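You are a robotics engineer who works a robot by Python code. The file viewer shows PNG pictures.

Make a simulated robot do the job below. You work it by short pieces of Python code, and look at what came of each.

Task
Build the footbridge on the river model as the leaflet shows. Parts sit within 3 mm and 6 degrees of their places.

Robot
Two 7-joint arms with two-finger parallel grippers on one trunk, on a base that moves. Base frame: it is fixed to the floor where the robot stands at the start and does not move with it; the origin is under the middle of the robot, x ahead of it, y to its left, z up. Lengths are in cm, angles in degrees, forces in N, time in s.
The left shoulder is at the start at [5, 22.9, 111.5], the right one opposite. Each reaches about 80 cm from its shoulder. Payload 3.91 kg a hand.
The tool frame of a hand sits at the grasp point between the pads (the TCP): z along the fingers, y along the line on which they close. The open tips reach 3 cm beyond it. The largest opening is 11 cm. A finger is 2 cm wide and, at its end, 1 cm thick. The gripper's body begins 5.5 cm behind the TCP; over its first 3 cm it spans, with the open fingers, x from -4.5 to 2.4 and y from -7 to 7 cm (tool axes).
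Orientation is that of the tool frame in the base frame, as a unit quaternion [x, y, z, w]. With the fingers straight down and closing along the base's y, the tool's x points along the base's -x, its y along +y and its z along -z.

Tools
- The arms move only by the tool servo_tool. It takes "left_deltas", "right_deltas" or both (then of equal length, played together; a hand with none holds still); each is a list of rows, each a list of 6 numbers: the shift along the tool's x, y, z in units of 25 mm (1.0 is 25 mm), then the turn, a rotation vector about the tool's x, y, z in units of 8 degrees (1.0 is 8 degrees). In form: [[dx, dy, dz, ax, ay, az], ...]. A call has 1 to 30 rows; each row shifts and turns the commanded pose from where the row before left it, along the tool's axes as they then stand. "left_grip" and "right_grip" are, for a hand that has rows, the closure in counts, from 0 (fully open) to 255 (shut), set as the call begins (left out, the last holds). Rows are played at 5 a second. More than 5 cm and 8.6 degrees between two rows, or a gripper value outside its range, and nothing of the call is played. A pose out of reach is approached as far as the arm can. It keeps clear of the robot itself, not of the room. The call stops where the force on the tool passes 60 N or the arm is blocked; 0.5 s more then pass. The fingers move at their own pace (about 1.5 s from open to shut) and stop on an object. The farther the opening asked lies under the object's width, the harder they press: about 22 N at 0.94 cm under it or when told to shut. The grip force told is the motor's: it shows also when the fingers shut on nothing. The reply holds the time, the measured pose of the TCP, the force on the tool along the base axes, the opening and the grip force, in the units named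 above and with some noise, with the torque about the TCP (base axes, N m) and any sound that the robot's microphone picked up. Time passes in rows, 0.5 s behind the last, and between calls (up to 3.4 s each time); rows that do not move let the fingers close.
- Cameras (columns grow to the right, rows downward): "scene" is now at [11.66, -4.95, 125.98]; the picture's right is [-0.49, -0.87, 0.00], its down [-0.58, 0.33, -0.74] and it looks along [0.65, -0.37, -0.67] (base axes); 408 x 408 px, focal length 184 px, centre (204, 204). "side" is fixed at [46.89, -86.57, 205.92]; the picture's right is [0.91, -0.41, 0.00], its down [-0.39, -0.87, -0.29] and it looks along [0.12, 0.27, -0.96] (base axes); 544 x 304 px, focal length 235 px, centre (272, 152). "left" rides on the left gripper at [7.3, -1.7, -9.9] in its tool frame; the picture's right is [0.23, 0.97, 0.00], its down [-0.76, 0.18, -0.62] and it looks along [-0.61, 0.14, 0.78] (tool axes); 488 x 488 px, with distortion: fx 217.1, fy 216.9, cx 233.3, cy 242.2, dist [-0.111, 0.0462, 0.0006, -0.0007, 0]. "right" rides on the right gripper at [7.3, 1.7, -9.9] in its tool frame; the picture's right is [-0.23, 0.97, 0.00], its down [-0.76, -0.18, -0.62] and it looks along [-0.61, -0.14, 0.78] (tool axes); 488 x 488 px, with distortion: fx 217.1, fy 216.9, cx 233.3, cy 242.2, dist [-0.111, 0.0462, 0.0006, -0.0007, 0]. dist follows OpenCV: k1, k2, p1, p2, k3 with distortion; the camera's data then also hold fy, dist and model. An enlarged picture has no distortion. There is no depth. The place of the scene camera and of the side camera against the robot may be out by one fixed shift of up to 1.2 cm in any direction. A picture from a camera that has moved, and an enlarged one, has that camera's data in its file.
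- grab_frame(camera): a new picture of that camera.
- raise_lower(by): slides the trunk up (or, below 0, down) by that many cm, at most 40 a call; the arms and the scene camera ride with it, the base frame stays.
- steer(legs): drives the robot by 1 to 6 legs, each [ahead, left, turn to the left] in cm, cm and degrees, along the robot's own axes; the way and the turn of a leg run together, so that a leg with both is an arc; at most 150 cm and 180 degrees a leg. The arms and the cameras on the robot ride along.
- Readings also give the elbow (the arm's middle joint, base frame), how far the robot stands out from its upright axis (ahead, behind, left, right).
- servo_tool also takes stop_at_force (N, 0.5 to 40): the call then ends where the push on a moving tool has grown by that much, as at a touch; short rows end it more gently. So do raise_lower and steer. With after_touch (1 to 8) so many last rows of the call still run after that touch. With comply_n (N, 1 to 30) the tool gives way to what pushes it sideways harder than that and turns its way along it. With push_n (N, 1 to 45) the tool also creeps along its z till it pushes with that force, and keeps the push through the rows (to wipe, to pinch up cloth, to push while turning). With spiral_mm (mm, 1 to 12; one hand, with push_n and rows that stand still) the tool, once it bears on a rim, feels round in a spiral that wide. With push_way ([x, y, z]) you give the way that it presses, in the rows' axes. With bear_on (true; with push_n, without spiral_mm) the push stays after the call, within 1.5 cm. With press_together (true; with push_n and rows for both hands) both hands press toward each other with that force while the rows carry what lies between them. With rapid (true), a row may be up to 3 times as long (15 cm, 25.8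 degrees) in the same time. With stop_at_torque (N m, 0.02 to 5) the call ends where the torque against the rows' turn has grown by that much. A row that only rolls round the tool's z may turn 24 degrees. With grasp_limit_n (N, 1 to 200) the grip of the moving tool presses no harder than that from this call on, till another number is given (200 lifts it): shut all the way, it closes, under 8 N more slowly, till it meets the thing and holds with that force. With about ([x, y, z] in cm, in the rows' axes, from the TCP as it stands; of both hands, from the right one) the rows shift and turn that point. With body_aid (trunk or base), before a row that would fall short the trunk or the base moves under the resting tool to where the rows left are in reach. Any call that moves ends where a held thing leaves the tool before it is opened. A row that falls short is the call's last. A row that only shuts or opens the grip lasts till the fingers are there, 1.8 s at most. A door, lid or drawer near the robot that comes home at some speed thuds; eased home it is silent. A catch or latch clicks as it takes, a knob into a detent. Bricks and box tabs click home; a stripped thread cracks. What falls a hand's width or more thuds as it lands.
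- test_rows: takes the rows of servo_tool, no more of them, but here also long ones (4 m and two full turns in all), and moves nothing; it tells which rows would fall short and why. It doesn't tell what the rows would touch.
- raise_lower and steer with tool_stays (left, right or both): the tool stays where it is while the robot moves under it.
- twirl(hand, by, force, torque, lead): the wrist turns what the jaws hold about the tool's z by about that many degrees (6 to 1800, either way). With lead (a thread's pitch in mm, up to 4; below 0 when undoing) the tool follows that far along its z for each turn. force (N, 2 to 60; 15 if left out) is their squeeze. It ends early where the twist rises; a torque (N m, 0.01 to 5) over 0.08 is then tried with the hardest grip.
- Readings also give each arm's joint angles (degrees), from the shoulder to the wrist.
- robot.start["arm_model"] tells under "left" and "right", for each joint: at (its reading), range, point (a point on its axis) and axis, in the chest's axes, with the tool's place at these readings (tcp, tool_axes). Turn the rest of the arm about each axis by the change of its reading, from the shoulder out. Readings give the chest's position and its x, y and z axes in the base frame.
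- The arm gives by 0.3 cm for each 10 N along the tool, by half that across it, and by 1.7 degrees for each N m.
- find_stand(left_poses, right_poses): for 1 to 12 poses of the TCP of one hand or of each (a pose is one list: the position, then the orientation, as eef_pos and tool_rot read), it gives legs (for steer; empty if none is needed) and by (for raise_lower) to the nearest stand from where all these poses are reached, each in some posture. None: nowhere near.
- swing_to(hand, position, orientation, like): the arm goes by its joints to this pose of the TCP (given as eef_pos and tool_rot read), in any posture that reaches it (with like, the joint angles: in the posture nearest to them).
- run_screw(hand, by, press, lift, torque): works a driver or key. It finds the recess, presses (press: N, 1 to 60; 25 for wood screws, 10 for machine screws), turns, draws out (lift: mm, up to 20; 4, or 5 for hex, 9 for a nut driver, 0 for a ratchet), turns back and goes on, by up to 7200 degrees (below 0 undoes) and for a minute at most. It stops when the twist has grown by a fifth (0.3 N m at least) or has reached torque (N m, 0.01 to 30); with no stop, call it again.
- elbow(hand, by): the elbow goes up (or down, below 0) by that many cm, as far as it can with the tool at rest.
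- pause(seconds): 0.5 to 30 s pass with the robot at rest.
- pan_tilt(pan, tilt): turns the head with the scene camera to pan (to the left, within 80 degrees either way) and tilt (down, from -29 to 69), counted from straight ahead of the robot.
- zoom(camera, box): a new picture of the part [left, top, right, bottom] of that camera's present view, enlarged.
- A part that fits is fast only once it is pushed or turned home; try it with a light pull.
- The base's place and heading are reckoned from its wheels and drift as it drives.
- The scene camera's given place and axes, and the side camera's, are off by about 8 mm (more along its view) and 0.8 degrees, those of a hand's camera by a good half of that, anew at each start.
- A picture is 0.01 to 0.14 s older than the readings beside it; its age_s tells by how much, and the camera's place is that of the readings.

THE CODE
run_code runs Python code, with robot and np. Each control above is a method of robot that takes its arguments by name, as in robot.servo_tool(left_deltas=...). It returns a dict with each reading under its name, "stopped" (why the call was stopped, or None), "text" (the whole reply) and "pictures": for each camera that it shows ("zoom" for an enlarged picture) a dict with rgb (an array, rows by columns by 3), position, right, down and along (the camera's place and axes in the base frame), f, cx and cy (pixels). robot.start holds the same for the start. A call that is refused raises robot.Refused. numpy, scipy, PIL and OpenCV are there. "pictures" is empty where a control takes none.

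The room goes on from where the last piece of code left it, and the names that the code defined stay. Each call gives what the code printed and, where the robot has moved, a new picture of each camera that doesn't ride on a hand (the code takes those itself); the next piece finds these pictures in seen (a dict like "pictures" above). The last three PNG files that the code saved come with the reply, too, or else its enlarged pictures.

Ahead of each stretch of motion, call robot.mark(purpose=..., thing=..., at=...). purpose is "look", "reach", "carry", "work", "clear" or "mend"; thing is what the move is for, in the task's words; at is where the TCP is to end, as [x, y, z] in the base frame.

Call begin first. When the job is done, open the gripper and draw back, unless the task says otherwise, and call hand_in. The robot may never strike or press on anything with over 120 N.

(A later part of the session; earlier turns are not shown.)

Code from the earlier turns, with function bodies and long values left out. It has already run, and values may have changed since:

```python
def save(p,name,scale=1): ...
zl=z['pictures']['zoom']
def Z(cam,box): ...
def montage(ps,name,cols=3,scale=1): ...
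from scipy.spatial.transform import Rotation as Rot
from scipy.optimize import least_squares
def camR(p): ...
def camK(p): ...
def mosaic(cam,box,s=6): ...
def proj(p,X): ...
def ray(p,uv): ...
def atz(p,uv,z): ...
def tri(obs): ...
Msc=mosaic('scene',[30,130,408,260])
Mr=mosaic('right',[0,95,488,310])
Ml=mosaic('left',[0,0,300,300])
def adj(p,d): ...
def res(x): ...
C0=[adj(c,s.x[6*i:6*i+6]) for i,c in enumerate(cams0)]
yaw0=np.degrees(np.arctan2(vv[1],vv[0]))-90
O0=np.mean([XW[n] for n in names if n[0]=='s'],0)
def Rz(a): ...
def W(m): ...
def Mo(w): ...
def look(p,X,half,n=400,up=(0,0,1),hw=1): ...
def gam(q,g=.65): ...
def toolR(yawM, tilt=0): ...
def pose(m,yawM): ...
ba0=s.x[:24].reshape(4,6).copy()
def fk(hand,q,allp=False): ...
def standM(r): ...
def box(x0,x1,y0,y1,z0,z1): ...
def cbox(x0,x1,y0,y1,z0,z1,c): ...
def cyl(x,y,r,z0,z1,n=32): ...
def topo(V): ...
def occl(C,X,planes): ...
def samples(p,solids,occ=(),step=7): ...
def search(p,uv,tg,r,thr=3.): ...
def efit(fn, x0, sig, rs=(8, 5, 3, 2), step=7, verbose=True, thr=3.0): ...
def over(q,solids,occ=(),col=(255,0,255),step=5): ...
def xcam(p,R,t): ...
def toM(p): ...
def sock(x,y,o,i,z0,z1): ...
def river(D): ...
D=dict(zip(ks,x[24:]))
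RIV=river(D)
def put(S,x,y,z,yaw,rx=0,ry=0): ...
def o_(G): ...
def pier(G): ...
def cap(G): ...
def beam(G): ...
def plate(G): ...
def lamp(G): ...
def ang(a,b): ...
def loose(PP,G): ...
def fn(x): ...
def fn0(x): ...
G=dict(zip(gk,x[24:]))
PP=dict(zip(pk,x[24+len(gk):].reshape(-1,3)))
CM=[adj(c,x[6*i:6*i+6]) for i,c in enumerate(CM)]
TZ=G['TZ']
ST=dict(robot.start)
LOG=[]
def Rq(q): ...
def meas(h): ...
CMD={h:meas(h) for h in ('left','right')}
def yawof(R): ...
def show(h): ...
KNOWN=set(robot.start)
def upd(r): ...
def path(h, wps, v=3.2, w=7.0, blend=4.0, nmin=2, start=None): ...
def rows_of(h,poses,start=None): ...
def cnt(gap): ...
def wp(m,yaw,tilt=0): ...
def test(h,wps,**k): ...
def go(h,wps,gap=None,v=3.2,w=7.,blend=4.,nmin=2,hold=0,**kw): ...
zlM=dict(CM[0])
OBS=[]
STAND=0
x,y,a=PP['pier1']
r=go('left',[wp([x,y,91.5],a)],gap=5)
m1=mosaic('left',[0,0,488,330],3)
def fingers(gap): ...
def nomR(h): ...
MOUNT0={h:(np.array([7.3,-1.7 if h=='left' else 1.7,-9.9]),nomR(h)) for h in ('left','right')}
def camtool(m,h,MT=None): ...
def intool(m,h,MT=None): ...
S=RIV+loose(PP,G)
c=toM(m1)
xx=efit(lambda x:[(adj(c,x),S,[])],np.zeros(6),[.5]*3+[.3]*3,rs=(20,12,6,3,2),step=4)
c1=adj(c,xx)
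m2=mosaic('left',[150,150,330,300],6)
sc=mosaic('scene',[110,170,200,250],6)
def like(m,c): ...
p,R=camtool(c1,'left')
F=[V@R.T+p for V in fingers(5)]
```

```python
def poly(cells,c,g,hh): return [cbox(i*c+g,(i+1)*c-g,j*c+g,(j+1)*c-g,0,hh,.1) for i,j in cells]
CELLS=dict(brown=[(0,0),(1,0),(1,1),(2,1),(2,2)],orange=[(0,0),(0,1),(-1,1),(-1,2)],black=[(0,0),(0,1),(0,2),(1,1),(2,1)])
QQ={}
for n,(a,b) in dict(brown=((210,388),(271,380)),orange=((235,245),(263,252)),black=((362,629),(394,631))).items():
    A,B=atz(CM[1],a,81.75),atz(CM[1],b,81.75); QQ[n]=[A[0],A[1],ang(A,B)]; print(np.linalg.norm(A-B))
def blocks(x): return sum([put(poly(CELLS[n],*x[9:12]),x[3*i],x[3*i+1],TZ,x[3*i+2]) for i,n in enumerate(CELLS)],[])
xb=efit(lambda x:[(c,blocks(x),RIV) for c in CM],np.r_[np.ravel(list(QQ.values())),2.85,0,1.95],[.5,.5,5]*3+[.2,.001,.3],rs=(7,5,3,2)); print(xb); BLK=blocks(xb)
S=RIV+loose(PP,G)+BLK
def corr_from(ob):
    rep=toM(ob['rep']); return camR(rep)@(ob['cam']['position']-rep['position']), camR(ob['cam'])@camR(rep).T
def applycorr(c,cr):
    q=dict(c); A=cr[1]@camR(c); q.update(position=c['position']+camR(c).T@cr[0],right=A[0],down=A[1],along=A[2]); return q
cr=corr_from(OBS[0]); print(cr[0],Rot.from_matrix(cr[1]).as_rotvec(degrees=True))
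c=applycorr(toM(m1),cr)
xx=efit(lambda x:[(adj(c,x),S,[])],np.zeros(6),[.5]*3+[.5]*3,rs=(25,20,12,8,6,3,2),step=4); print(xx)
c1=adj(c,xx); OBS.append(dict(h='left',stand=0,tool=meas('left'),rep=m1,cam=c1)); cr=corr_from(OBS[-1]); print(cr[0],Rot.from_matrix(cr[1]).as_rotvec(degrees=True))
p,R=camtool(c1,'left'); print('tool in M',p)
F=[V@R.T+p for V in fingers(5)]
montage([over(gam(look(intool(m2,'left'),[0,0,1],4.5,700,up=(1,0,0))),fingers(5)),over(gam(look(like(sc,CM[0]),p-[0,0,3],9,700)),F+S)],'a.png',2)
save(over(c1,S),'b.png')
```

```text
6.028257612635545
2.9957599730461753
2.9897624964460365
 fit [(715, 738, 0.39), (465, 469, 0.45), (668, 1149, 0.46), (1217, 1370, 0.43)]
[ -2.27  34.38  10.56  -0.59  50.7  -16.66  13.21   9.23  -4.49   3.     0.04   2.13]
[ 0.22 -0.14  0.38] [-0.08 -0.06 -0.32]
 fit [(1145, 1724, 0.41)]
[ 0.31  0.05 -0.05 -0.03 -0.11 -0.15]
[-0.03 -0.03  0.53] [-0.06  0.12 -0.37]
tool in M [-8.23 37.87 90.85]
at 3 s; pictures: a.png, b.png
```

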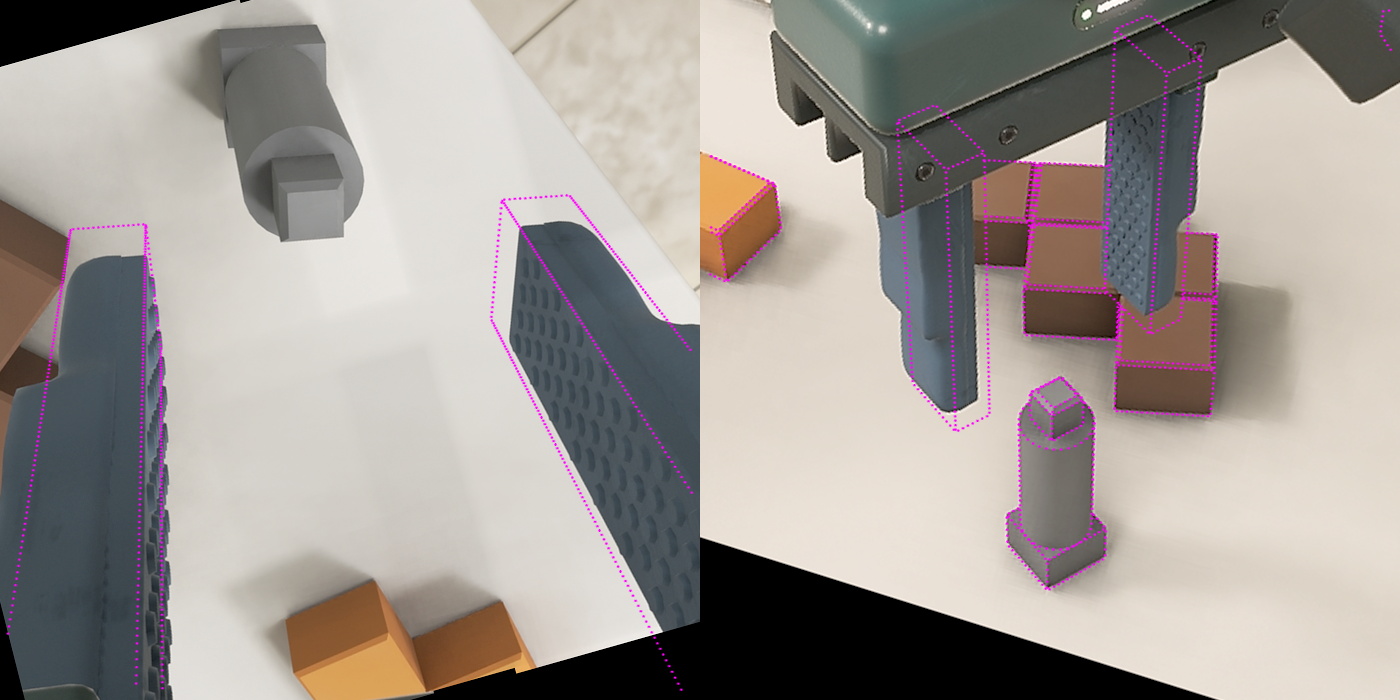

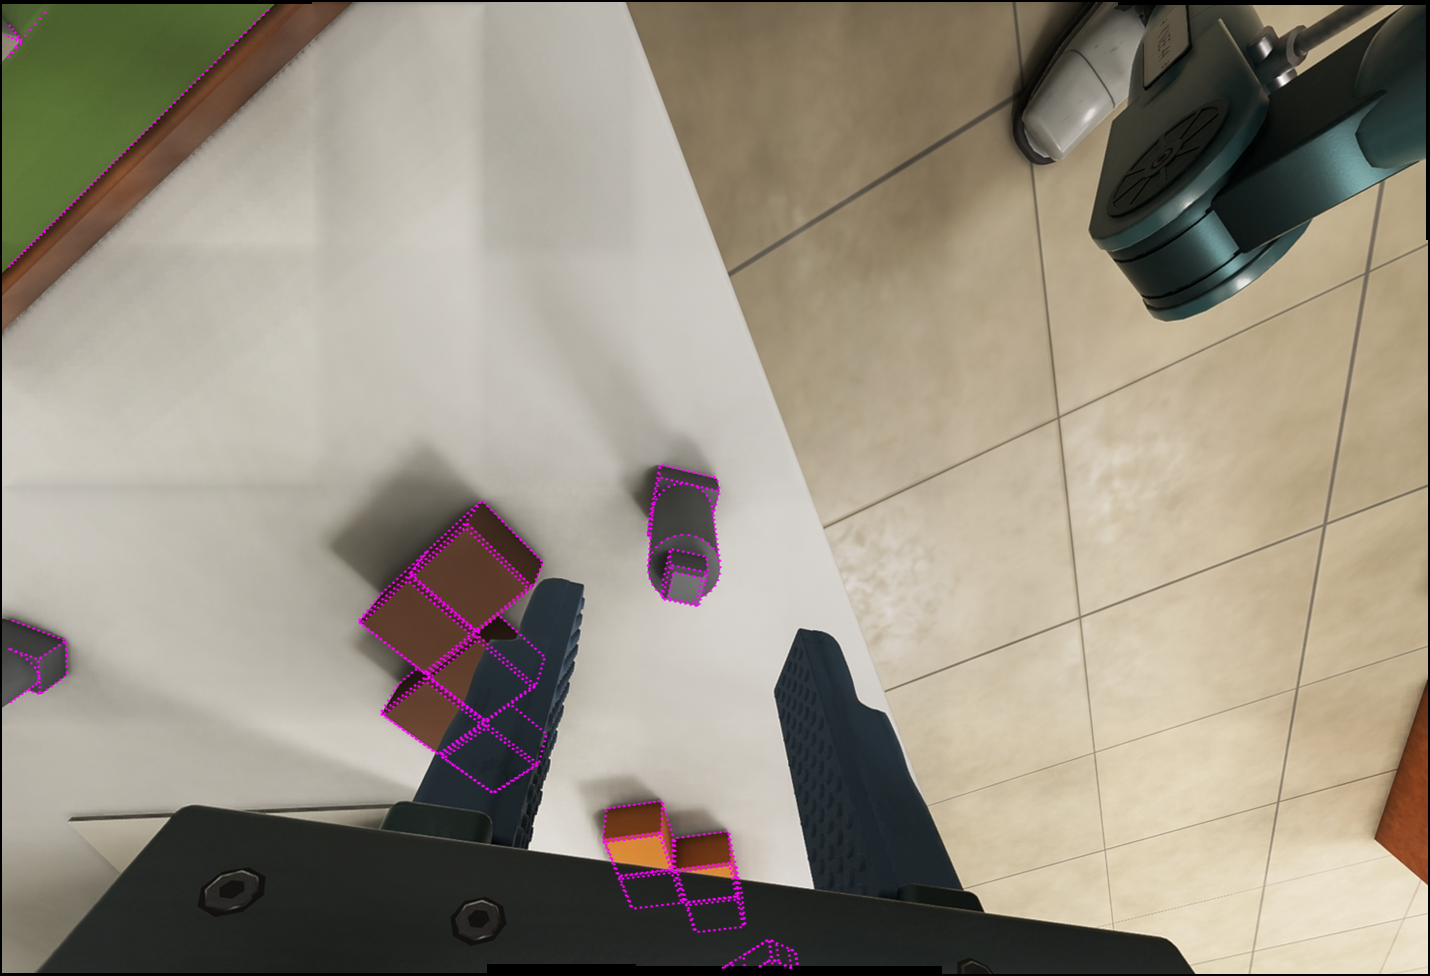

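```python
qa=look(intool(m2,'left'),[0,0,1],4.5,700,up=(1,0,0)); qa=xcam(qa,R,p); qb=look(like(sc,CM[0]),p-[0,0,3],9,700)
Rt=camtool(toM(m1),'left')[1]
def rr(x):
    w,g=x[3],x[4]; f=lambda a:np.array(a)@Rt.T+x[:3]
    return np.r_[(proj(qa,f([[w,g,3],[-w,g,3],[w,-g,3]]))-[[521,226],[510,343],[146,256]]).ravel()/1.5,(proj(qb,f([[w,g,3],[w,-g,3],[-w,-g,3]]))-[[278,402],[446,316],[403,275]]).ravel()/2]
so=least_squares(rr,np.r_[p,1,2.5]); print(so.x,so.fun)
MT=dict(MOUNT0); MT['left']=(Rt.T@(c1['position']-so.x[:3]),camR(c1)@Rt); print(MT['left'][0], 'reported tool',Mo(meas('left')[0]),Mo(CMD['left'][0]),PP['pier1'])
```

```text
[-8.16 38.08 91.28  0.97  2.6 ] [ 0.05  0.14  0.05 -0.42 -0.27 -0.13  0.13 -0.41 -0.12  0.31 -0.86 -0.58]
[ 7.51 -1.76 -9.49] reported tool [-8.37 37.49 91.36] [-8.44 37.63 91.5 ] [-8.44 37.63 49.88]
at 3 s; pictures: none, as the robot has not moved
```

```python
O0=O0-Rz(yaw0)@np.array([.25,.47,-.17])
x,y,a=PP['pier1']
r=go('left',[wp([x,y,89.8],a),wp([x,y,TZ+5.3],a)],v=1.8,blend=1)
def body(gap): return [box(-1.15,1.15,s_*(gap/2+.03),s_*(gap/2+1.3),-6,3.15) for s_ in (1,-1)]+[box(-1.15,1.15,s_*(gap/2+.1),s_*(gap/2+1.75),-6,1.4) for s_ in (1,-1)]+[box(-2.2,2.2,-7.5,7.5,-9,-5.3)]
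def world(skip=()): return RIV+BLK+loose({k:v for k,v in PP.items() if k not in skip},G)+sum(PLACED.values(),[])
PLACED={}
def camM(m,h):
    # first guess of the camera in the model frame
    p,R=camtool(toM(m),h); p=p+R@DT[h]; t,A=MT[h]; A=A@R.T; q=dict(m); q.update(position=p+R@t,right=A[0],down=A[1],along=A[2]); return q
DT={'left':np.array([.05,0,-.15]),'right':np.array([-.08,.04,.19])*np.array([-1,-1,1])}
DT['left']=np.array([.05,0,-.15])
def locate(h,m,S,rs=(16,10,6,3,2),held=(),sig=[.4]*3+[.3]*3,step=5):
    c=camM(m,h); B=body(ST[h+'_finger_gap'])+list(held)
    def fn(x):
        c_=adj(c,x); p,R=camtool(c_,h,MT); return [(c_,S,[V@R.T+p for V in B])]
    xx=efit(fn,np.zeros(6),sig,rs=rs,step=step); c=adj(c,xx); p,R=camtool(c,h,MT)
    OBS.append(dict(h=h,stand=STAND,tool=meas(h),cmd=CMD[h],q=ST[h+'_joint angles'],rep=m,cam=c))
    print(' adj',xx,'tool M',p,'true-cmd',p-Mo(CMD[h][0]),Rot.from_matrix(R@(Rz(yaw0).T@CMD[h][1]).T).as_rotvec(degrees=True)); return c,p,R
m=mosaic('left',[0,0,488,330],3); c,p,R=locate('left',m,world()); print('pier in tool',R.T@(np.array([x,y,TZ+3])-p))
save(over(c,world()),'a.png')
```

```text
extra: {"left joints allow a turn about the tool's z of": [270.0, -70.0]}
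t=4.3 left M=[-8.44 37.63 85.12] yaw=49.84 err=[-0.   -0.   -0.01] [ 0.37  0.27 -0.04] F=[0.02 0.45 0.5 ] T=[ 0.03 -0.02  0.03] gap=5.01 gf=0.1 q=[88.3, -7.5, -102.3, 64.5, 93.7, -78.7, 98.0] elbow=[-29.  58. 110.] chest=111.53 stop=None
 fit [(508, 556, 0.33)]
 adj [-0.1  -0.05  0.   -0.    0.19 -0.01] tool M [-8.51 37.6  85.12] true-cmd [-0.07 -0.03 -0.01] [0.33 0.36 0.02]
pier in tool [-0.07 -0.05  2.29]
at 4 s; pictures: scene, side, a.png
```

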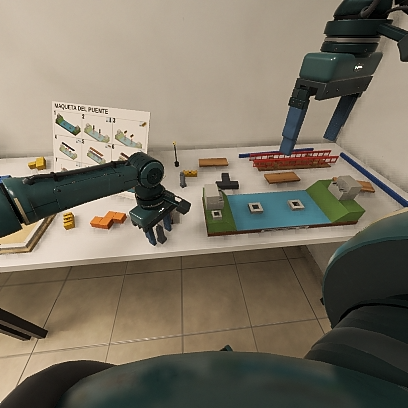

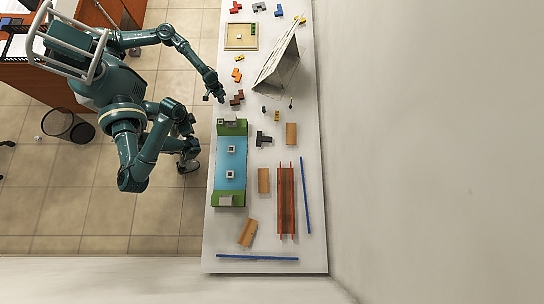

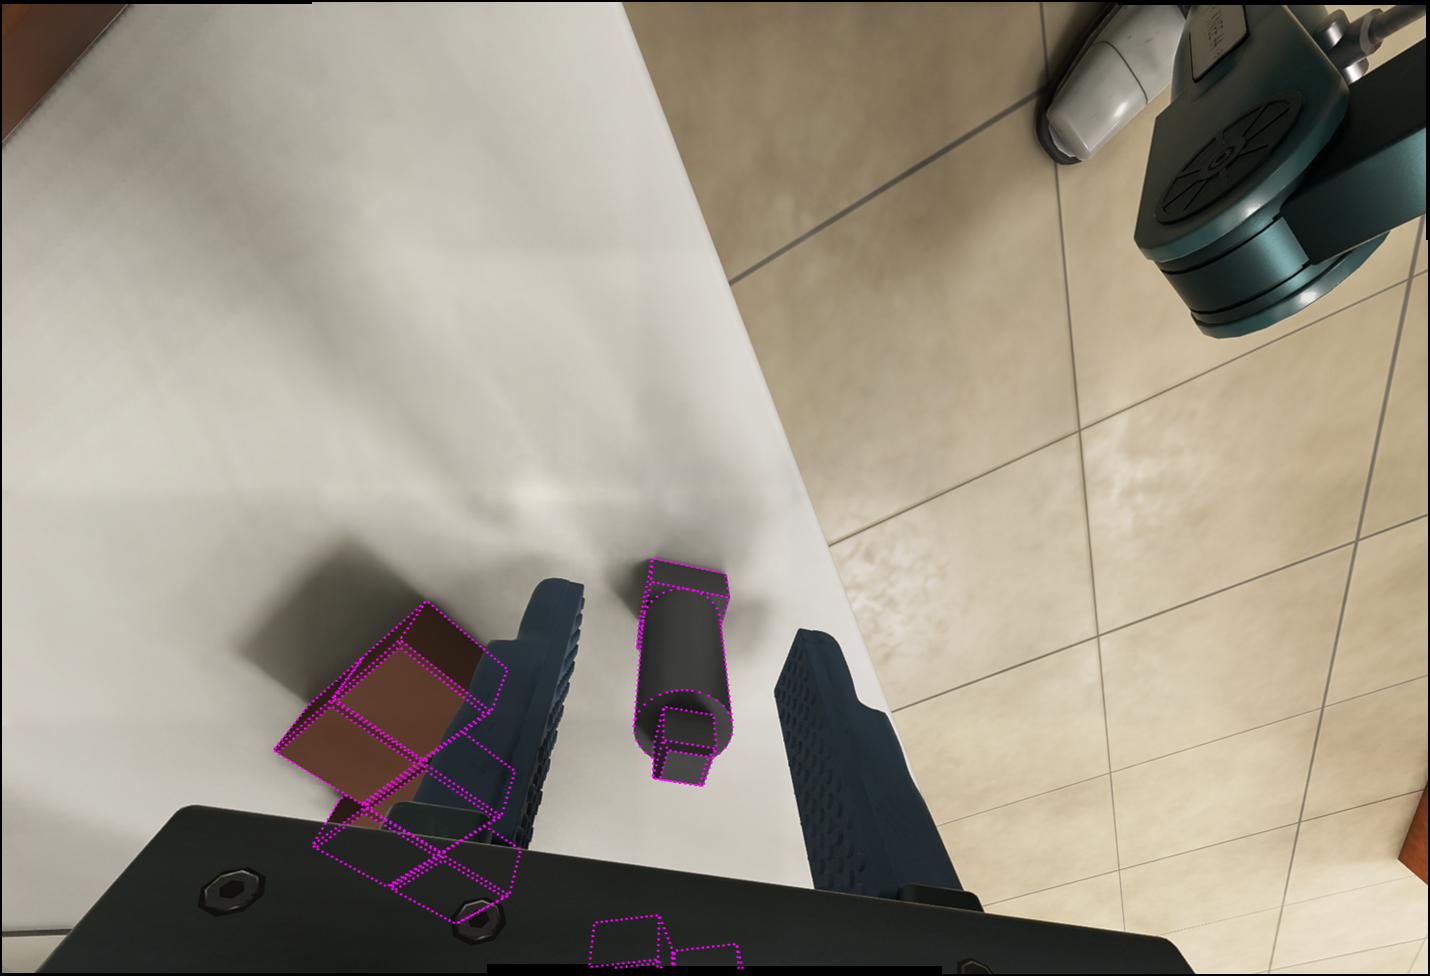

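```python
r=go('left',[],gap=0,hold=1,grasp_limit_n=20)
robot.mark(purpose='carry',thing='first pier',at=list(W([0,-7,86.7])))
r=go('left',[wp([x,y,90],a),wp([x-3,y-2,100.5],23.7)],v=3)
def inhand(h,m,S,x0,rs=(12,8,5,3,2),sig=[.3]*3+[2]*3,extra=(),step=5):
    # part pose in a tool frame flipped so that z is up; x0 = x,y,z,yaw,rx,ry
    FL=np.diag([-1.,1,-1]); c=intool(m,h,MT); B=body(ST[h+'_finger_gap'])
    def fn(x):
        T=[V@FL for V in put(S,*x)]
        return [(c,T,B)]+[(c2,[V@R.T+p for V in T],[V@R.T+p for V in B]+list(oc)) for c2,p,R,oc in extra]
    xx=efit(fn,x0,sig,rs=rs,step=step); return xx,[V@FL for V in put(S,*xx)]
m=mosaic('left',[180,160,290,290],5)
xh,T=inhand('left',m,pier(G),[0,0,-5.3,0,0,0]); print(xh)
save(over(gam(intool(m,'left',MT)),T,body(ST['left_finger_gap'])),'a.png')
```

```text
extra: {'left_mean force': [0.29, 0.16, 0.26], 'right_mean force': [0.16, 0.1, 0.08], "left joints allow a turn about the tool's z of": [270.0, -70.0]}
t=5.0 left M=[-8.45 37.62 85.12] yaw=49.84 err=[-0.01 -0.01 -0.01] [ 0.37  0.27 -0.04] F=[0.14 0.17 0.2 ] T=[-0.01  0.02  0.01] gap=1.9 gf=21.8 q=[88.3, -7.5, -102.3, 64.5, 93.6, -78.7, 98.0] elbow=[-29.  58. 110.] chest=111.53 stop=None
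  extra: {"left joints allow a turn about the tool's z of": [250.0, -110.0]}
t=7.1 left M=[-11.53  35.54 100.54] yaw=23.71 err=[-0.09 -0.09  0.04] [ 0.26 -0.01  0.01] F=[ 0.07 -0.41  0.  ] T=[-0.01 -0.01  0.02] gap=1.9 gf=21.8 q=[102.2, -5.4, -89.9, 72.8, 101.7, -92.8, 78.4] elbow=[-30.  59. 118.] chest=111.4 stop=None
 fit [(310, 386, 0.25)]
[ 0.1  -0.   -5.27 -0.05 -0.15 -0.26]
at 7 s; pictures: scene, side, a.png
```

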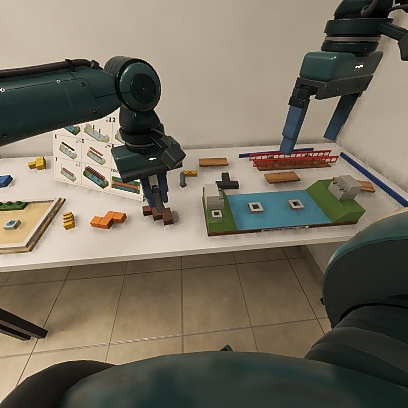

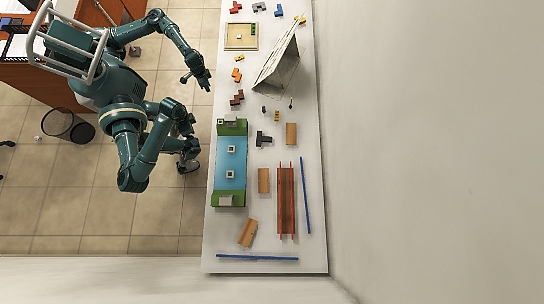

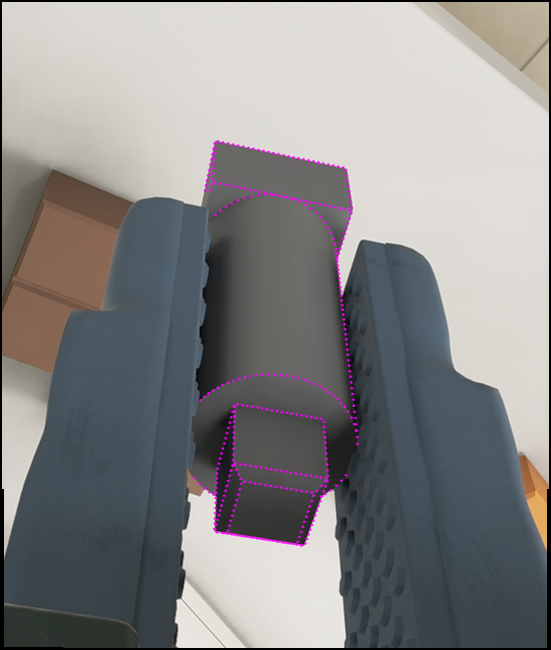

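```python
KNOWN|={"left joints allow a turn about the tool's z of","right joints allow a turn about the tool's z of"}
m=mosaic('left',[0,0,488,330],3); c,p,R=locate('left',m,world(['pier1']))
PP0=dict(PP); del PP['pier1']
def chest(): return np.array(ST['chest position'],float),np.array(ST['chest axes'],float).T
def leg_to(X,Y,hd):
    c,A=chest(); h0=np.degrees(np.arctan2(A[1,0],A[0,0])); d=(Rz(h0).T@(W([X,Y,0])-c))[:2]; t=np.radians(hd+yaw0-h0)
    V=np.array([[np.sin(t)/t,-(1-np.cos(t))/t],[(1-np.cos(t))/t,np.sin(t)/t]]); return [float(v) for v in np.r_[np.linalg.solve(V,d),np.degrees(t)]]
def ride(f,**k):
    c0,A0=chest(); r=f(**k); upd(r); c1,A1=chest(); Q=Rz(np.degrees(np.arctan2(A1[1,0],A1[0,0])-np.arctan2(A0[1,0],A0[0,0])))
    for h in CMD: CMD[h]=(Q@(CMD[h][0]-c0)+c1,Q@CMD[h][1]); show(h)
    print('base M',Mo(c1),np.degrees(np.arctan2(A1[1,0],A1[0,0]))-yaw0,ST['robot x, y, heading'],ST['chest position'],ST['stands out']); return r
lg=leg_to(-35.5,8.5,0); print(lg)
r=ride(robot.steer,legs=[lg])
ml=mosaic('left',[0,0,488,330],3); mr=mosaic('right',[0,0,488,330],3)
montage([over(camM(ml,'left'),world()),over(camM(mr,'right'),world())],'a.png',1,.75)
```

```text
fit [(1800, 1930, 0.31)]
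 adj [-0.04 -0.14  0.15  0.08  0.09  0.04] tool M [-11.51  35.58 100.55] true-cmd [-0.07 -0.05  0.05] [0.31 0.03 0.12]
[15.27320060568011, -23.580602124472847, -23.713272741026273]
t=9.8 left M=[  7.15  -2.98 100.46] yaw=-0.41 err=[-0.02  0.08  0.05] [ 0.27 -0.18  0.15] F=[-0.14  0.81 -0.8 ] T=[-0.03  0.03  0.02] gap=1.9 gf=22.2 q=[102.2, -5.4, -89.9, 72.8, 101.7, -92.7, 78.5] elbow=[ -0.  26. 117.] chest=111.31 stop=None
t=9.8 right M=[ -5.53 -29.33 112.75] yaw=-0.52 err=[ 0.17 -0.02  0.04] [ 0.   -0.02  0.02] F=[-0.24  0.55 -0.2 ] T=[-0.01 -0.    0.01] gap=11.01 gf=0.0 q=[-1.0, 105.9, 33.0, 116.3, -60.1, 109.7, -143.6] elbow=[-29. -44. 121.] chest=111.31 stop=None
base M [-35.69   8.22 111.14] -0.5476502625341944 [9.72, -26.31, -24.5] [9.76, -26.25, 111.31] [47.4, 29.5, 29.5, 59.3]
at 10 s; pictures: scene, side, a.png
```

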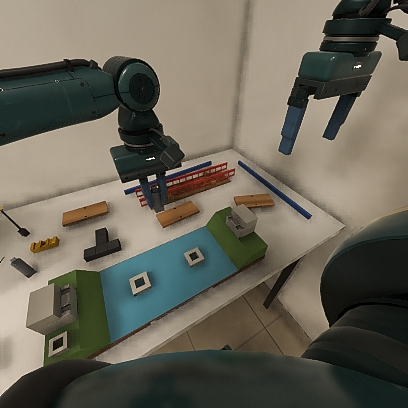

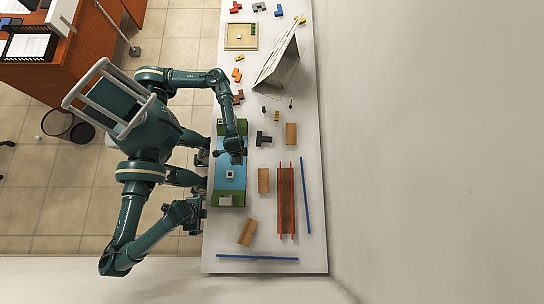

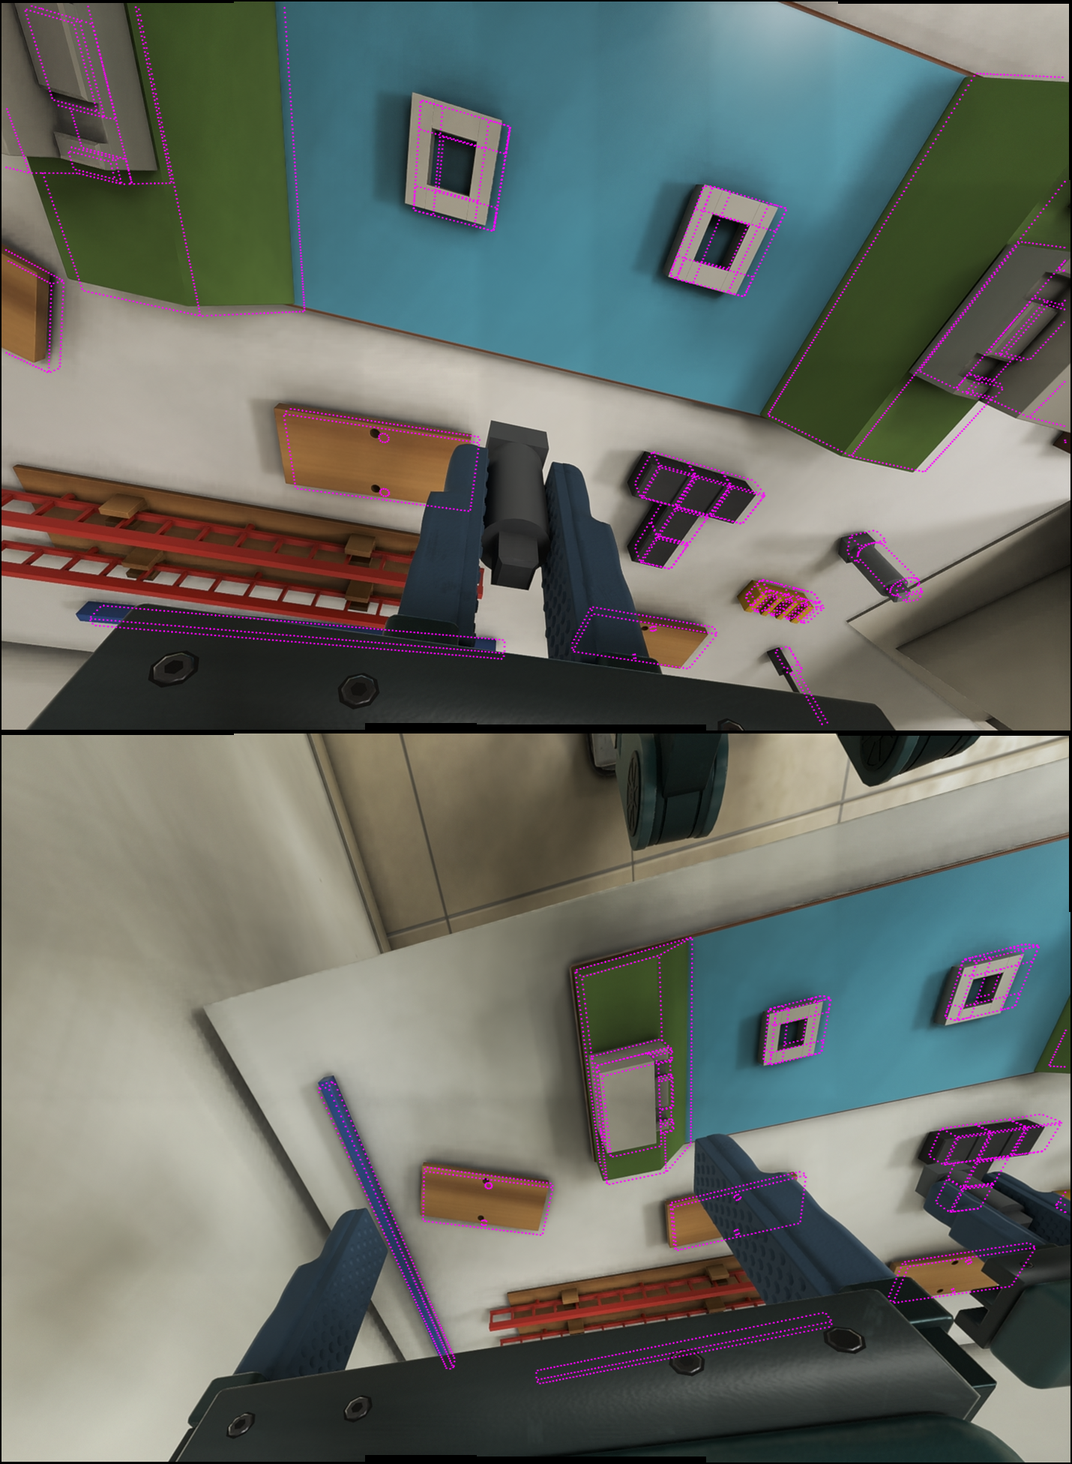

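```python
STAND=1
def rereg(h,m,p,R):
    global yaw0,O0
    pw,Rw=camtool(m,h); pw=pw+Rw@DT[h]; Q=Rw@R.T; yaw0=np.degrees(np.arctan2(Q[1,0],Q[0,0])); O0=pw-Rz(yaw0)@p; print('frame',yaw0,O0)
c,p,R=locate('left',ml,world(),rs=(25,20,14,10,6,3,2),held=T,sig=[1]*3+[.5]*3); rereg('left',ml,p,R)
cr_,pr_,Rr_=locate('right',mr,world(),sig=[1]*3+[.5]*3)
FL=np.diag([-1.,1,-1])
def partpose(xh):
    return FL@xh[:3], FL@Rot.from_rotvec(np.radians([xh[4],xh[5],0])).as_matrix()@Rz(xh[3])
def tool_for(xh,pos,yaw):
    t,A=partpose(xh); R=Rz(yaw)@A.T; return np.array(pos,float)-R@t,R
def wM(p,R): return (W(p),Rz(yaw0)@R)
pt,Rt=tool_for(xh,[0,-D['sy'],D['sz']+.8],0)
test('left',[wM(pt+[0,0,4],Rt),wM(pt,Rt)])
```

```text
fit [(2829, 3076, 0.22)]
 adj [0.17 0.38 0.06 0.09 0.1  0.76] tool M [  7.37  -2.42 100.59] true-cmd [0.19 0.64 0.18] [ 0.26 -0.15  0.93]
frame -24.46880455804569 [ 38.89 -48.46   0.12]
 fit [(1688, 1948, 0.2)]
 adj [-0.4  -0.34  0.71  0.05 -0.01  0.18] tool M [ -5.63 -29.38 113.53] true-cmd [-0.41 -0.39  0.77] [ 0.05 -0.06  0.17]
8 rows: every row is in reach
at 10 s; pictures: scene, side
```

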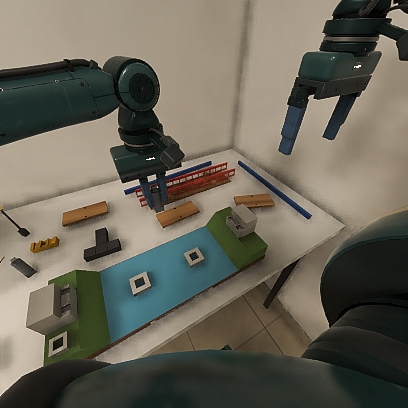

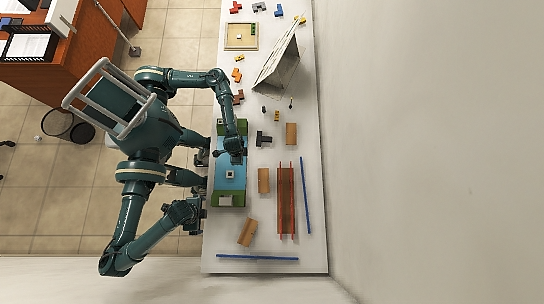

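```python
robot.mark(purpose='carry',thing='first pier',at=list(W([0,-7,86.7])))
r=go('left',[wM(pt+[0,0,4],Rt),wM(pt,Rt)],v=2.6)
def held_in_M(xh,p,R):
    t,A=partpose(xh); Q=R@A; return p+R@t,Q
def rv(Q): return Rot.from_matrix(Q).as_rotvec(degrees=True)
ml=mosaic('left',[0,0,488,330],4); xh,T=inhand('left',ml,pier(G),xh,rs=(4,2)); c,p,R=locate('left',ml,world(),held=T)
b,Q=held_in_M(xh,p,R); print(xh,'pier at',b,rv(Q))
mr=mosaic('right',[300,60,440,200],6); crr=like(mr,cr_)
TM=[V@R.T+p for V in T]
montage([over(gam(look(c,b,3.5,700)),RIV+TM),over(gam(look(crr,b+[0,0,1],4.5,700)),RIV+TM)],'a.png',2)
```

```text
t=12.0 left M=[-0.09 -7.16 88.81] yaw=0.12 err=[-0.01 -0.13  0.07] [ 0.12 -0.44  0.07] F=[-0.51  1.85 -0.6 ] T=[ 0.02 -0.05 -0.03] gap=1.9 gf=22.0 q=[92.5, -12.3, -98.9, 80.8, 93.8, -81.3, 92.7] elbow=[ -1.  22. 112.] chest=111.39 stop=None
 fit [(256, 290, 0.31)]
 fit [(1944, 2118, 0.41)]
 adj [ 0.09  0.03 -0.04  0.06 -0.02  0.01] tool M [ 0.   -6.95 88.73] true-cmd [ 0.08  0.08 -0.02] [ 0.17 -0.44  0.31]
[ 0.09  0.   -5.27 -0.15 -0.11 -0.16] pier at [ 0.11 -6.92 83.46] [ 0.22 -0.34  0.22]
at 12 s; pictures: scene, side, a.png
```

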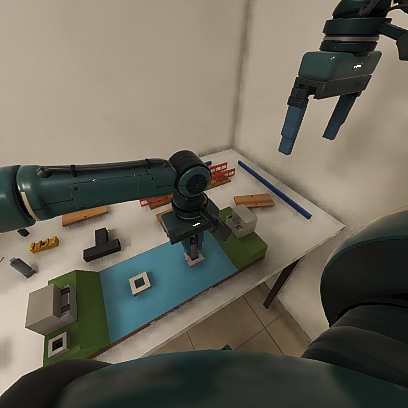

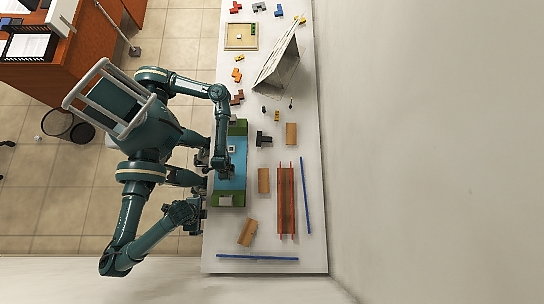

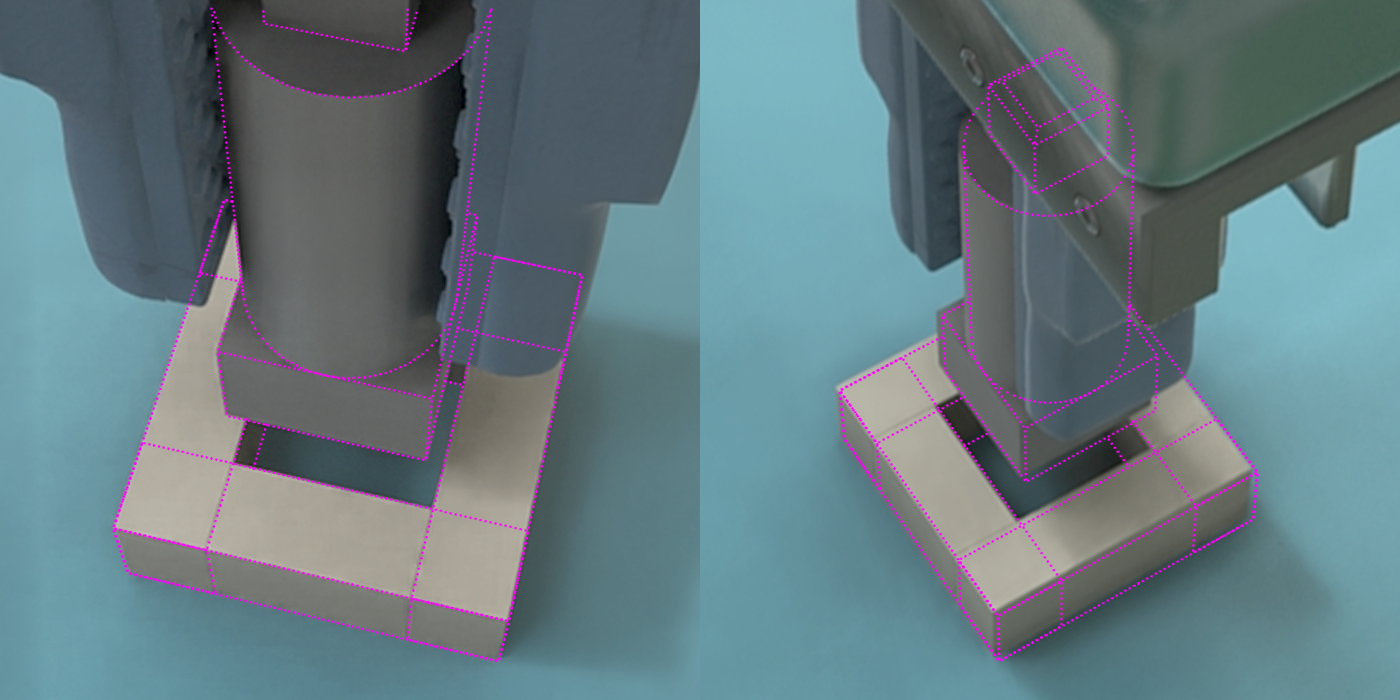

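```python
def fix(h,b,Q,bt,yawt=0,rot=1.):
    # commanded pose that takes the held part from (b,Q) to (bt, upright at yawt)
    dR=Rot.from_rotvec(Rot.from_matrix(Rz(yawt)@Q.T).as_rotvec()*rot).as_matrix()
    pc=Mo(CMD[h][0]); Rc=Rz(yaw0).T@CMD[h][1]
    return wM(np.array(bt,float)+dR@(pc-b),dR@Rc)
r=go('left',[fix('left',b,Q,[0,-D['sy'],D['sz']+.2])],v=.6)
def check(h,S,xh,s=4,box_=[0,0,488,330]):
    m=mosaic(h,box_,s); xh,T=inhand(h,m,S,xh,rs=(6,4,2)); c,p,R=locate(h,m,world(),held=T)
    b,Q=held_in_M(xh,p,R); print(' in hand',xh,'part at',b,rv(Q)); return xh,b,Q,c,[V@R.T+p for V in T]
xh,b,Q,c,TM=check('left',pier(G),xh)
save(over(gam(look(c,b,2.5,600)),RIV+TM),'a.png')
```

```text
t=12.9 left M=[ 0.   -7.1  88.26] yaw=-0.13 err=[0.16 0.02 0.1 ] [-0.03 -0.15  0.04] F=[-1.04 -0.36 -0.9 ] T=[ 0.02 -0.02 -0.02] gap=1.9 gf=22.1 q=[91.7, -12.3, -99.2, 80.5, 93.6, -80.7, 92.0] elbow=[ -1.  23. 112.] chest=111.39 stop=None
 fit [(247, 290, 0.22)]
 fit [(1667, 1799, 0.3)]
 adj [ 0.08  0.04 -0.08  0.13  0.16  0.05] tool M [ 0.01 -6.98 88.13] true-cmd [ 0.16  0.14 -0.03] [ 0.11 -0.09  0.2 ]
 in hand [ 0.08 -0.   -5.25 -0.12 -0.09 -0.2 ] part at [ 0.05 -6.97 82.88] [-0.04  0.31 -0.08]
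at 13 s; pictures: scene, side, a.png
```

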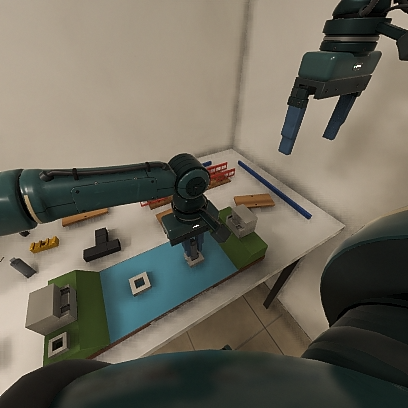

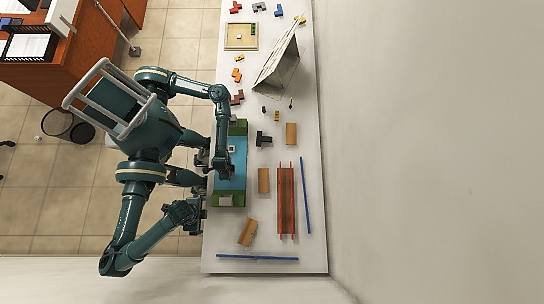

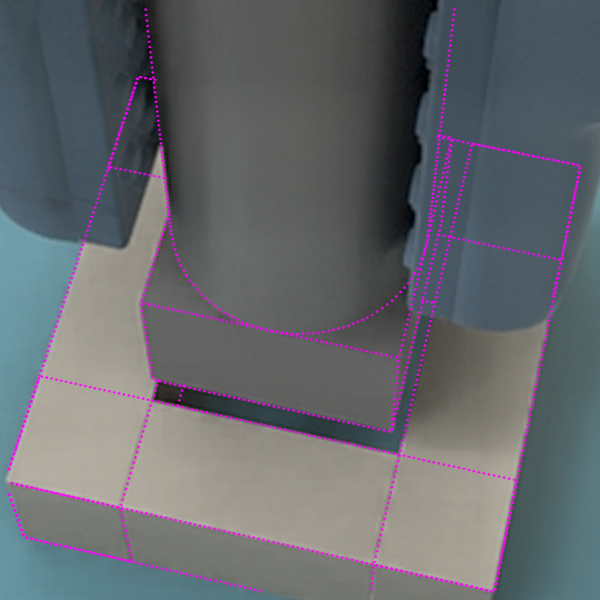

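```python
w1=fix('left',b,Q,[-.01,-D['sy']-.01,D['sz']+.12],rot=0); w2=(w1[0]-[0,0,1.65],w1[1])
def insert(h,w1,w2,f=7,v=.35,**k):
    ps=[w1]+path(h,[w2],v=v,start=w1); r=robot.servo_tool(**{h+'_deltas':rows_of(h,ps)},stop_at_force=f,**k); upd(r); CMD[h]=w2; show(h)
    if r['stopped']: CMD[h]=meas(h)
    return r
r=insert('left',w1,w2)
xh,b,Q,c,TM=check('left',pier(G),xh)
save(over(gam(look(c,b+[0,0,1],2.5,600)),RIV+TM),'a.png')
```

```text
t=14.7 left M=[-0.13 -7.16 86.66] yaw=-0.02 err=[0.08 0.02 0.24] [-0.01 -0.26  0.15] F=[-1.08 -0.05  5.3 ] T=[ 0.09 -0.03  0.02] gap=1.9 gf=21.8 q=[90.1, -12.7, -100.4, 79.8, 92.2, -79.6, 92.0] elbow=[ -1.  22. 111.] chest=111.4 stop=None
 fit [(233, 289, 0.17)]
 fit [(1287, 1367, 0.16)]
 adj [ 0.09 -0.07  0.03  0.14 -0.02  0.15] tool M [-0.04 -7.05 86.68] true-cmd [0.18 0.12 0.25] [ 0.11 -0.28  0.22]
 in hand [ 0.06  0.02 -5.28 -0.15  0.02  0.18] part at [-0.   -7.03 81.39] [ 0.06  0.49 -0.1 ]
at 15 s; pictures: scene, side, a.png
```

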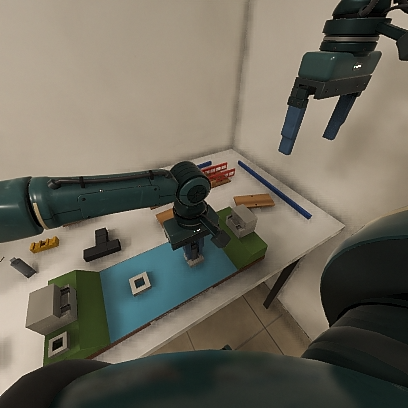

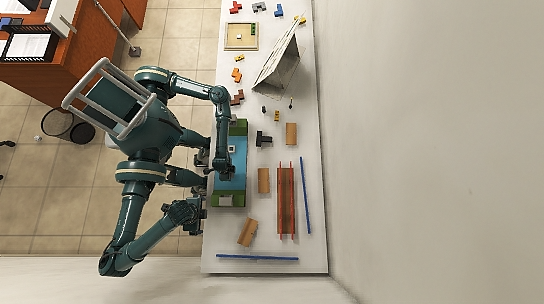

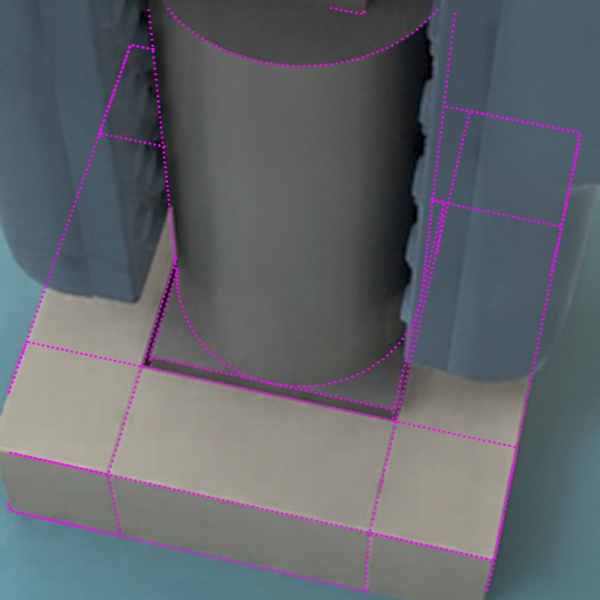

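```python
PLACED['pierR']=put(pier(G),0,-D['sy'],D['zw'],0)
def handmodel(h):
    s_=-1 if h=='left' else 1
    return [box(-2.4,2.4,-7,7,-11,-5.5),cyl(0,0,4.3,-15,-10,16),box(-6.5,-2,-2.5,2.5,-14,-8),box(5.5,10,s_*1.7-2.3,s_*1.7+2.3,-13,-8)]
def armpts(h):
    c_,A=chest(); return Mo(fk(h,ST[h+'_joint angles'],True)[2]@A.T+c_)
CRS=None
def sceneM(m,fit=True,S=None,occ=()):
    global CRS
    c=toM(m)
    if CRS is not None: c=applycorr(c,CRS)
    if fit:
        S=S or world(); xx=efit(lambda x:[(adj(c,x),S,list(occ))],np.zeros(6),1.,rs=(14,10,6,3,2),step=5); c=adj(c,xx); print(' scene adj',xx); CRS=corr_from(dict(rep=m,cam=c))
    return c
CRS=(camR(Msc)@ba0[0][:3],camR(C0[0])@camR(Msc).T)
p,R=camtool(c,'left',MT); HM=[V@R.T+p for V in handmodel('left')]
ms=mosaic('scene',[0,130,320,380],4); cs=sceneM(ms,occ=HM)
A=armpts('left'); print(A)
sph=np.array([[np.cos(a)*np.cos(b),np.sin(a)*np.cos(b),np.sin(b)] for a in np.arange(16)*np.pi/8 for b in np.linspace(-1.4,1.4,9)])
HM+=[sph*5+A[5],sph*6.5+A[3]]
save(over(gam(cs),HM),'a.png')
mi=like(mosaic('side',[150,50,280,180],5),CM[1]); save(over(gam(mi),HM),'b.png')
```

```text
fit [(2883, 3338, 0.22)]
 scene adj [-0.23 -0.18 -0.04 -0.16  0.03 -0.14]
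[[-30.73  24.62 111.28]
 [-30.75  31.06 111.28]
 [-21.67  29.04 111.3 ]
 [ -0.91  22.43 110.98]
 [  0.73  12.9  109.36]
 [ -0.01  -7.17 105.73]
 [ -0.03  -7.18 100.23]]
at 15 s; pictures: a.png, b.png
```

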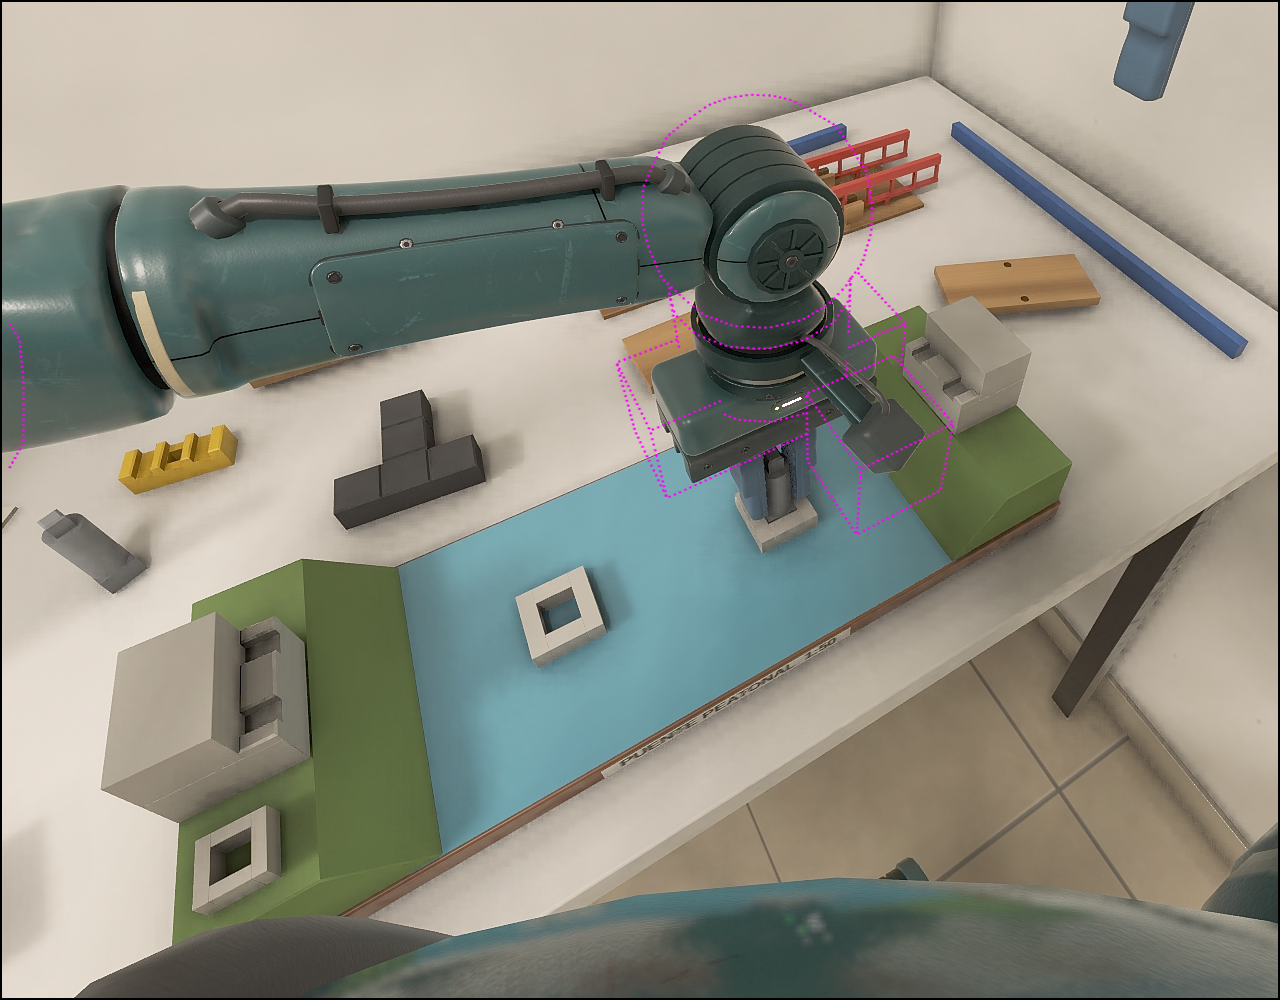

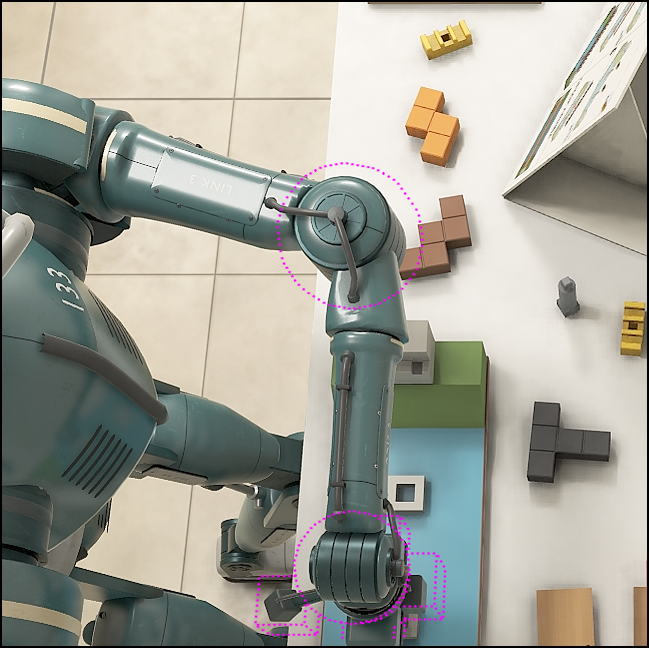

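```python
robot.mark(purpose='clear',thing='first pier',at=list(W([0,-7,93.5])))
r=go('left',[],gap=4.6,hold=1)
x,y,a=PP['pier2']; OFF=np.array([.08,.06,0])
wps=[(CMD['left'][0]+[0,0,9],CMD['left'][1]),wp(np.array([x,y,94])-OFF,a),wp(np.array([x,y,90.3])-OFF,a)]
t=test('left',wps,blend=3)
if 'every row' in t:
    robot.mark(purpose='reach',thing='second pier',at=list(W([x,y,TZ+5.3])))
    r=go('left',wps,blend=3)
    m=mosaic('left',[0,0,488,330],3); c,p,R=locate('left',m,world())
    xx=efit(lambda x:[(c,put(pier(G),x[0],x[1],TZ,x[2]),[V@R.T+p for V in body(4.6)])],PP['pier2'],[.3,.3,3],rs=(4,2),step=4); print(xx,PP['pier2'])
    montage([over(c,world())],'a.png',1,.7)
```

```text
extra: {'left_mean force': [-0.17, -0.21, -0.04], 'right_mean force': [-0.17, -0.04, 0.05]}
t=15.9 left M=[-0.12 -7.17 86.67] yaw=-0.02 err=[0.09 0.01 0.25] [ 0.13 -0.35  0.15] F=[ 0.83  0.6  -0.9 ] T=[ 0.02 -0.04  0.02] gap=4.59 gf=0.3 q=[90.1, -12.6, -100.4, 79.9, 92.3, -79.7, 92.0] elbow=[ -1.  22. 111.] chest=111.39 stop=None
20 rows: every row is in reach
t=20.3 left M=[17.52 30.81 90.47] yaw=30.89 err=[-0.03  0.01  0.17] [ 0.05 -0.1  -0.09] F=[ 0.22 -0.23  0.  ] T=[-0.   -0.02 -0.02] gap=4.59 gf=0.1 q=[93.1, 40.0, -98.0, 83.0, 93.1, -84.4, 73.3] elbow=[ -6.  49. 112.] chest=111.35 stop=None
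 fit [(2295, 2528, 0.42)]
 adj [ 0.16  0.13 -0.08  0.    0.08  0.04] tool M [17.68 31.07 90.44] true-cmd [0.13 0.27 0.14] [ 0.08  0.1  -0.03]
 fit [(216, 238, 0.2)]
[17.63 30.84 31.19] [17.63 30.86 30.99]
at 20 s; pictures: scene, side, a.png
```

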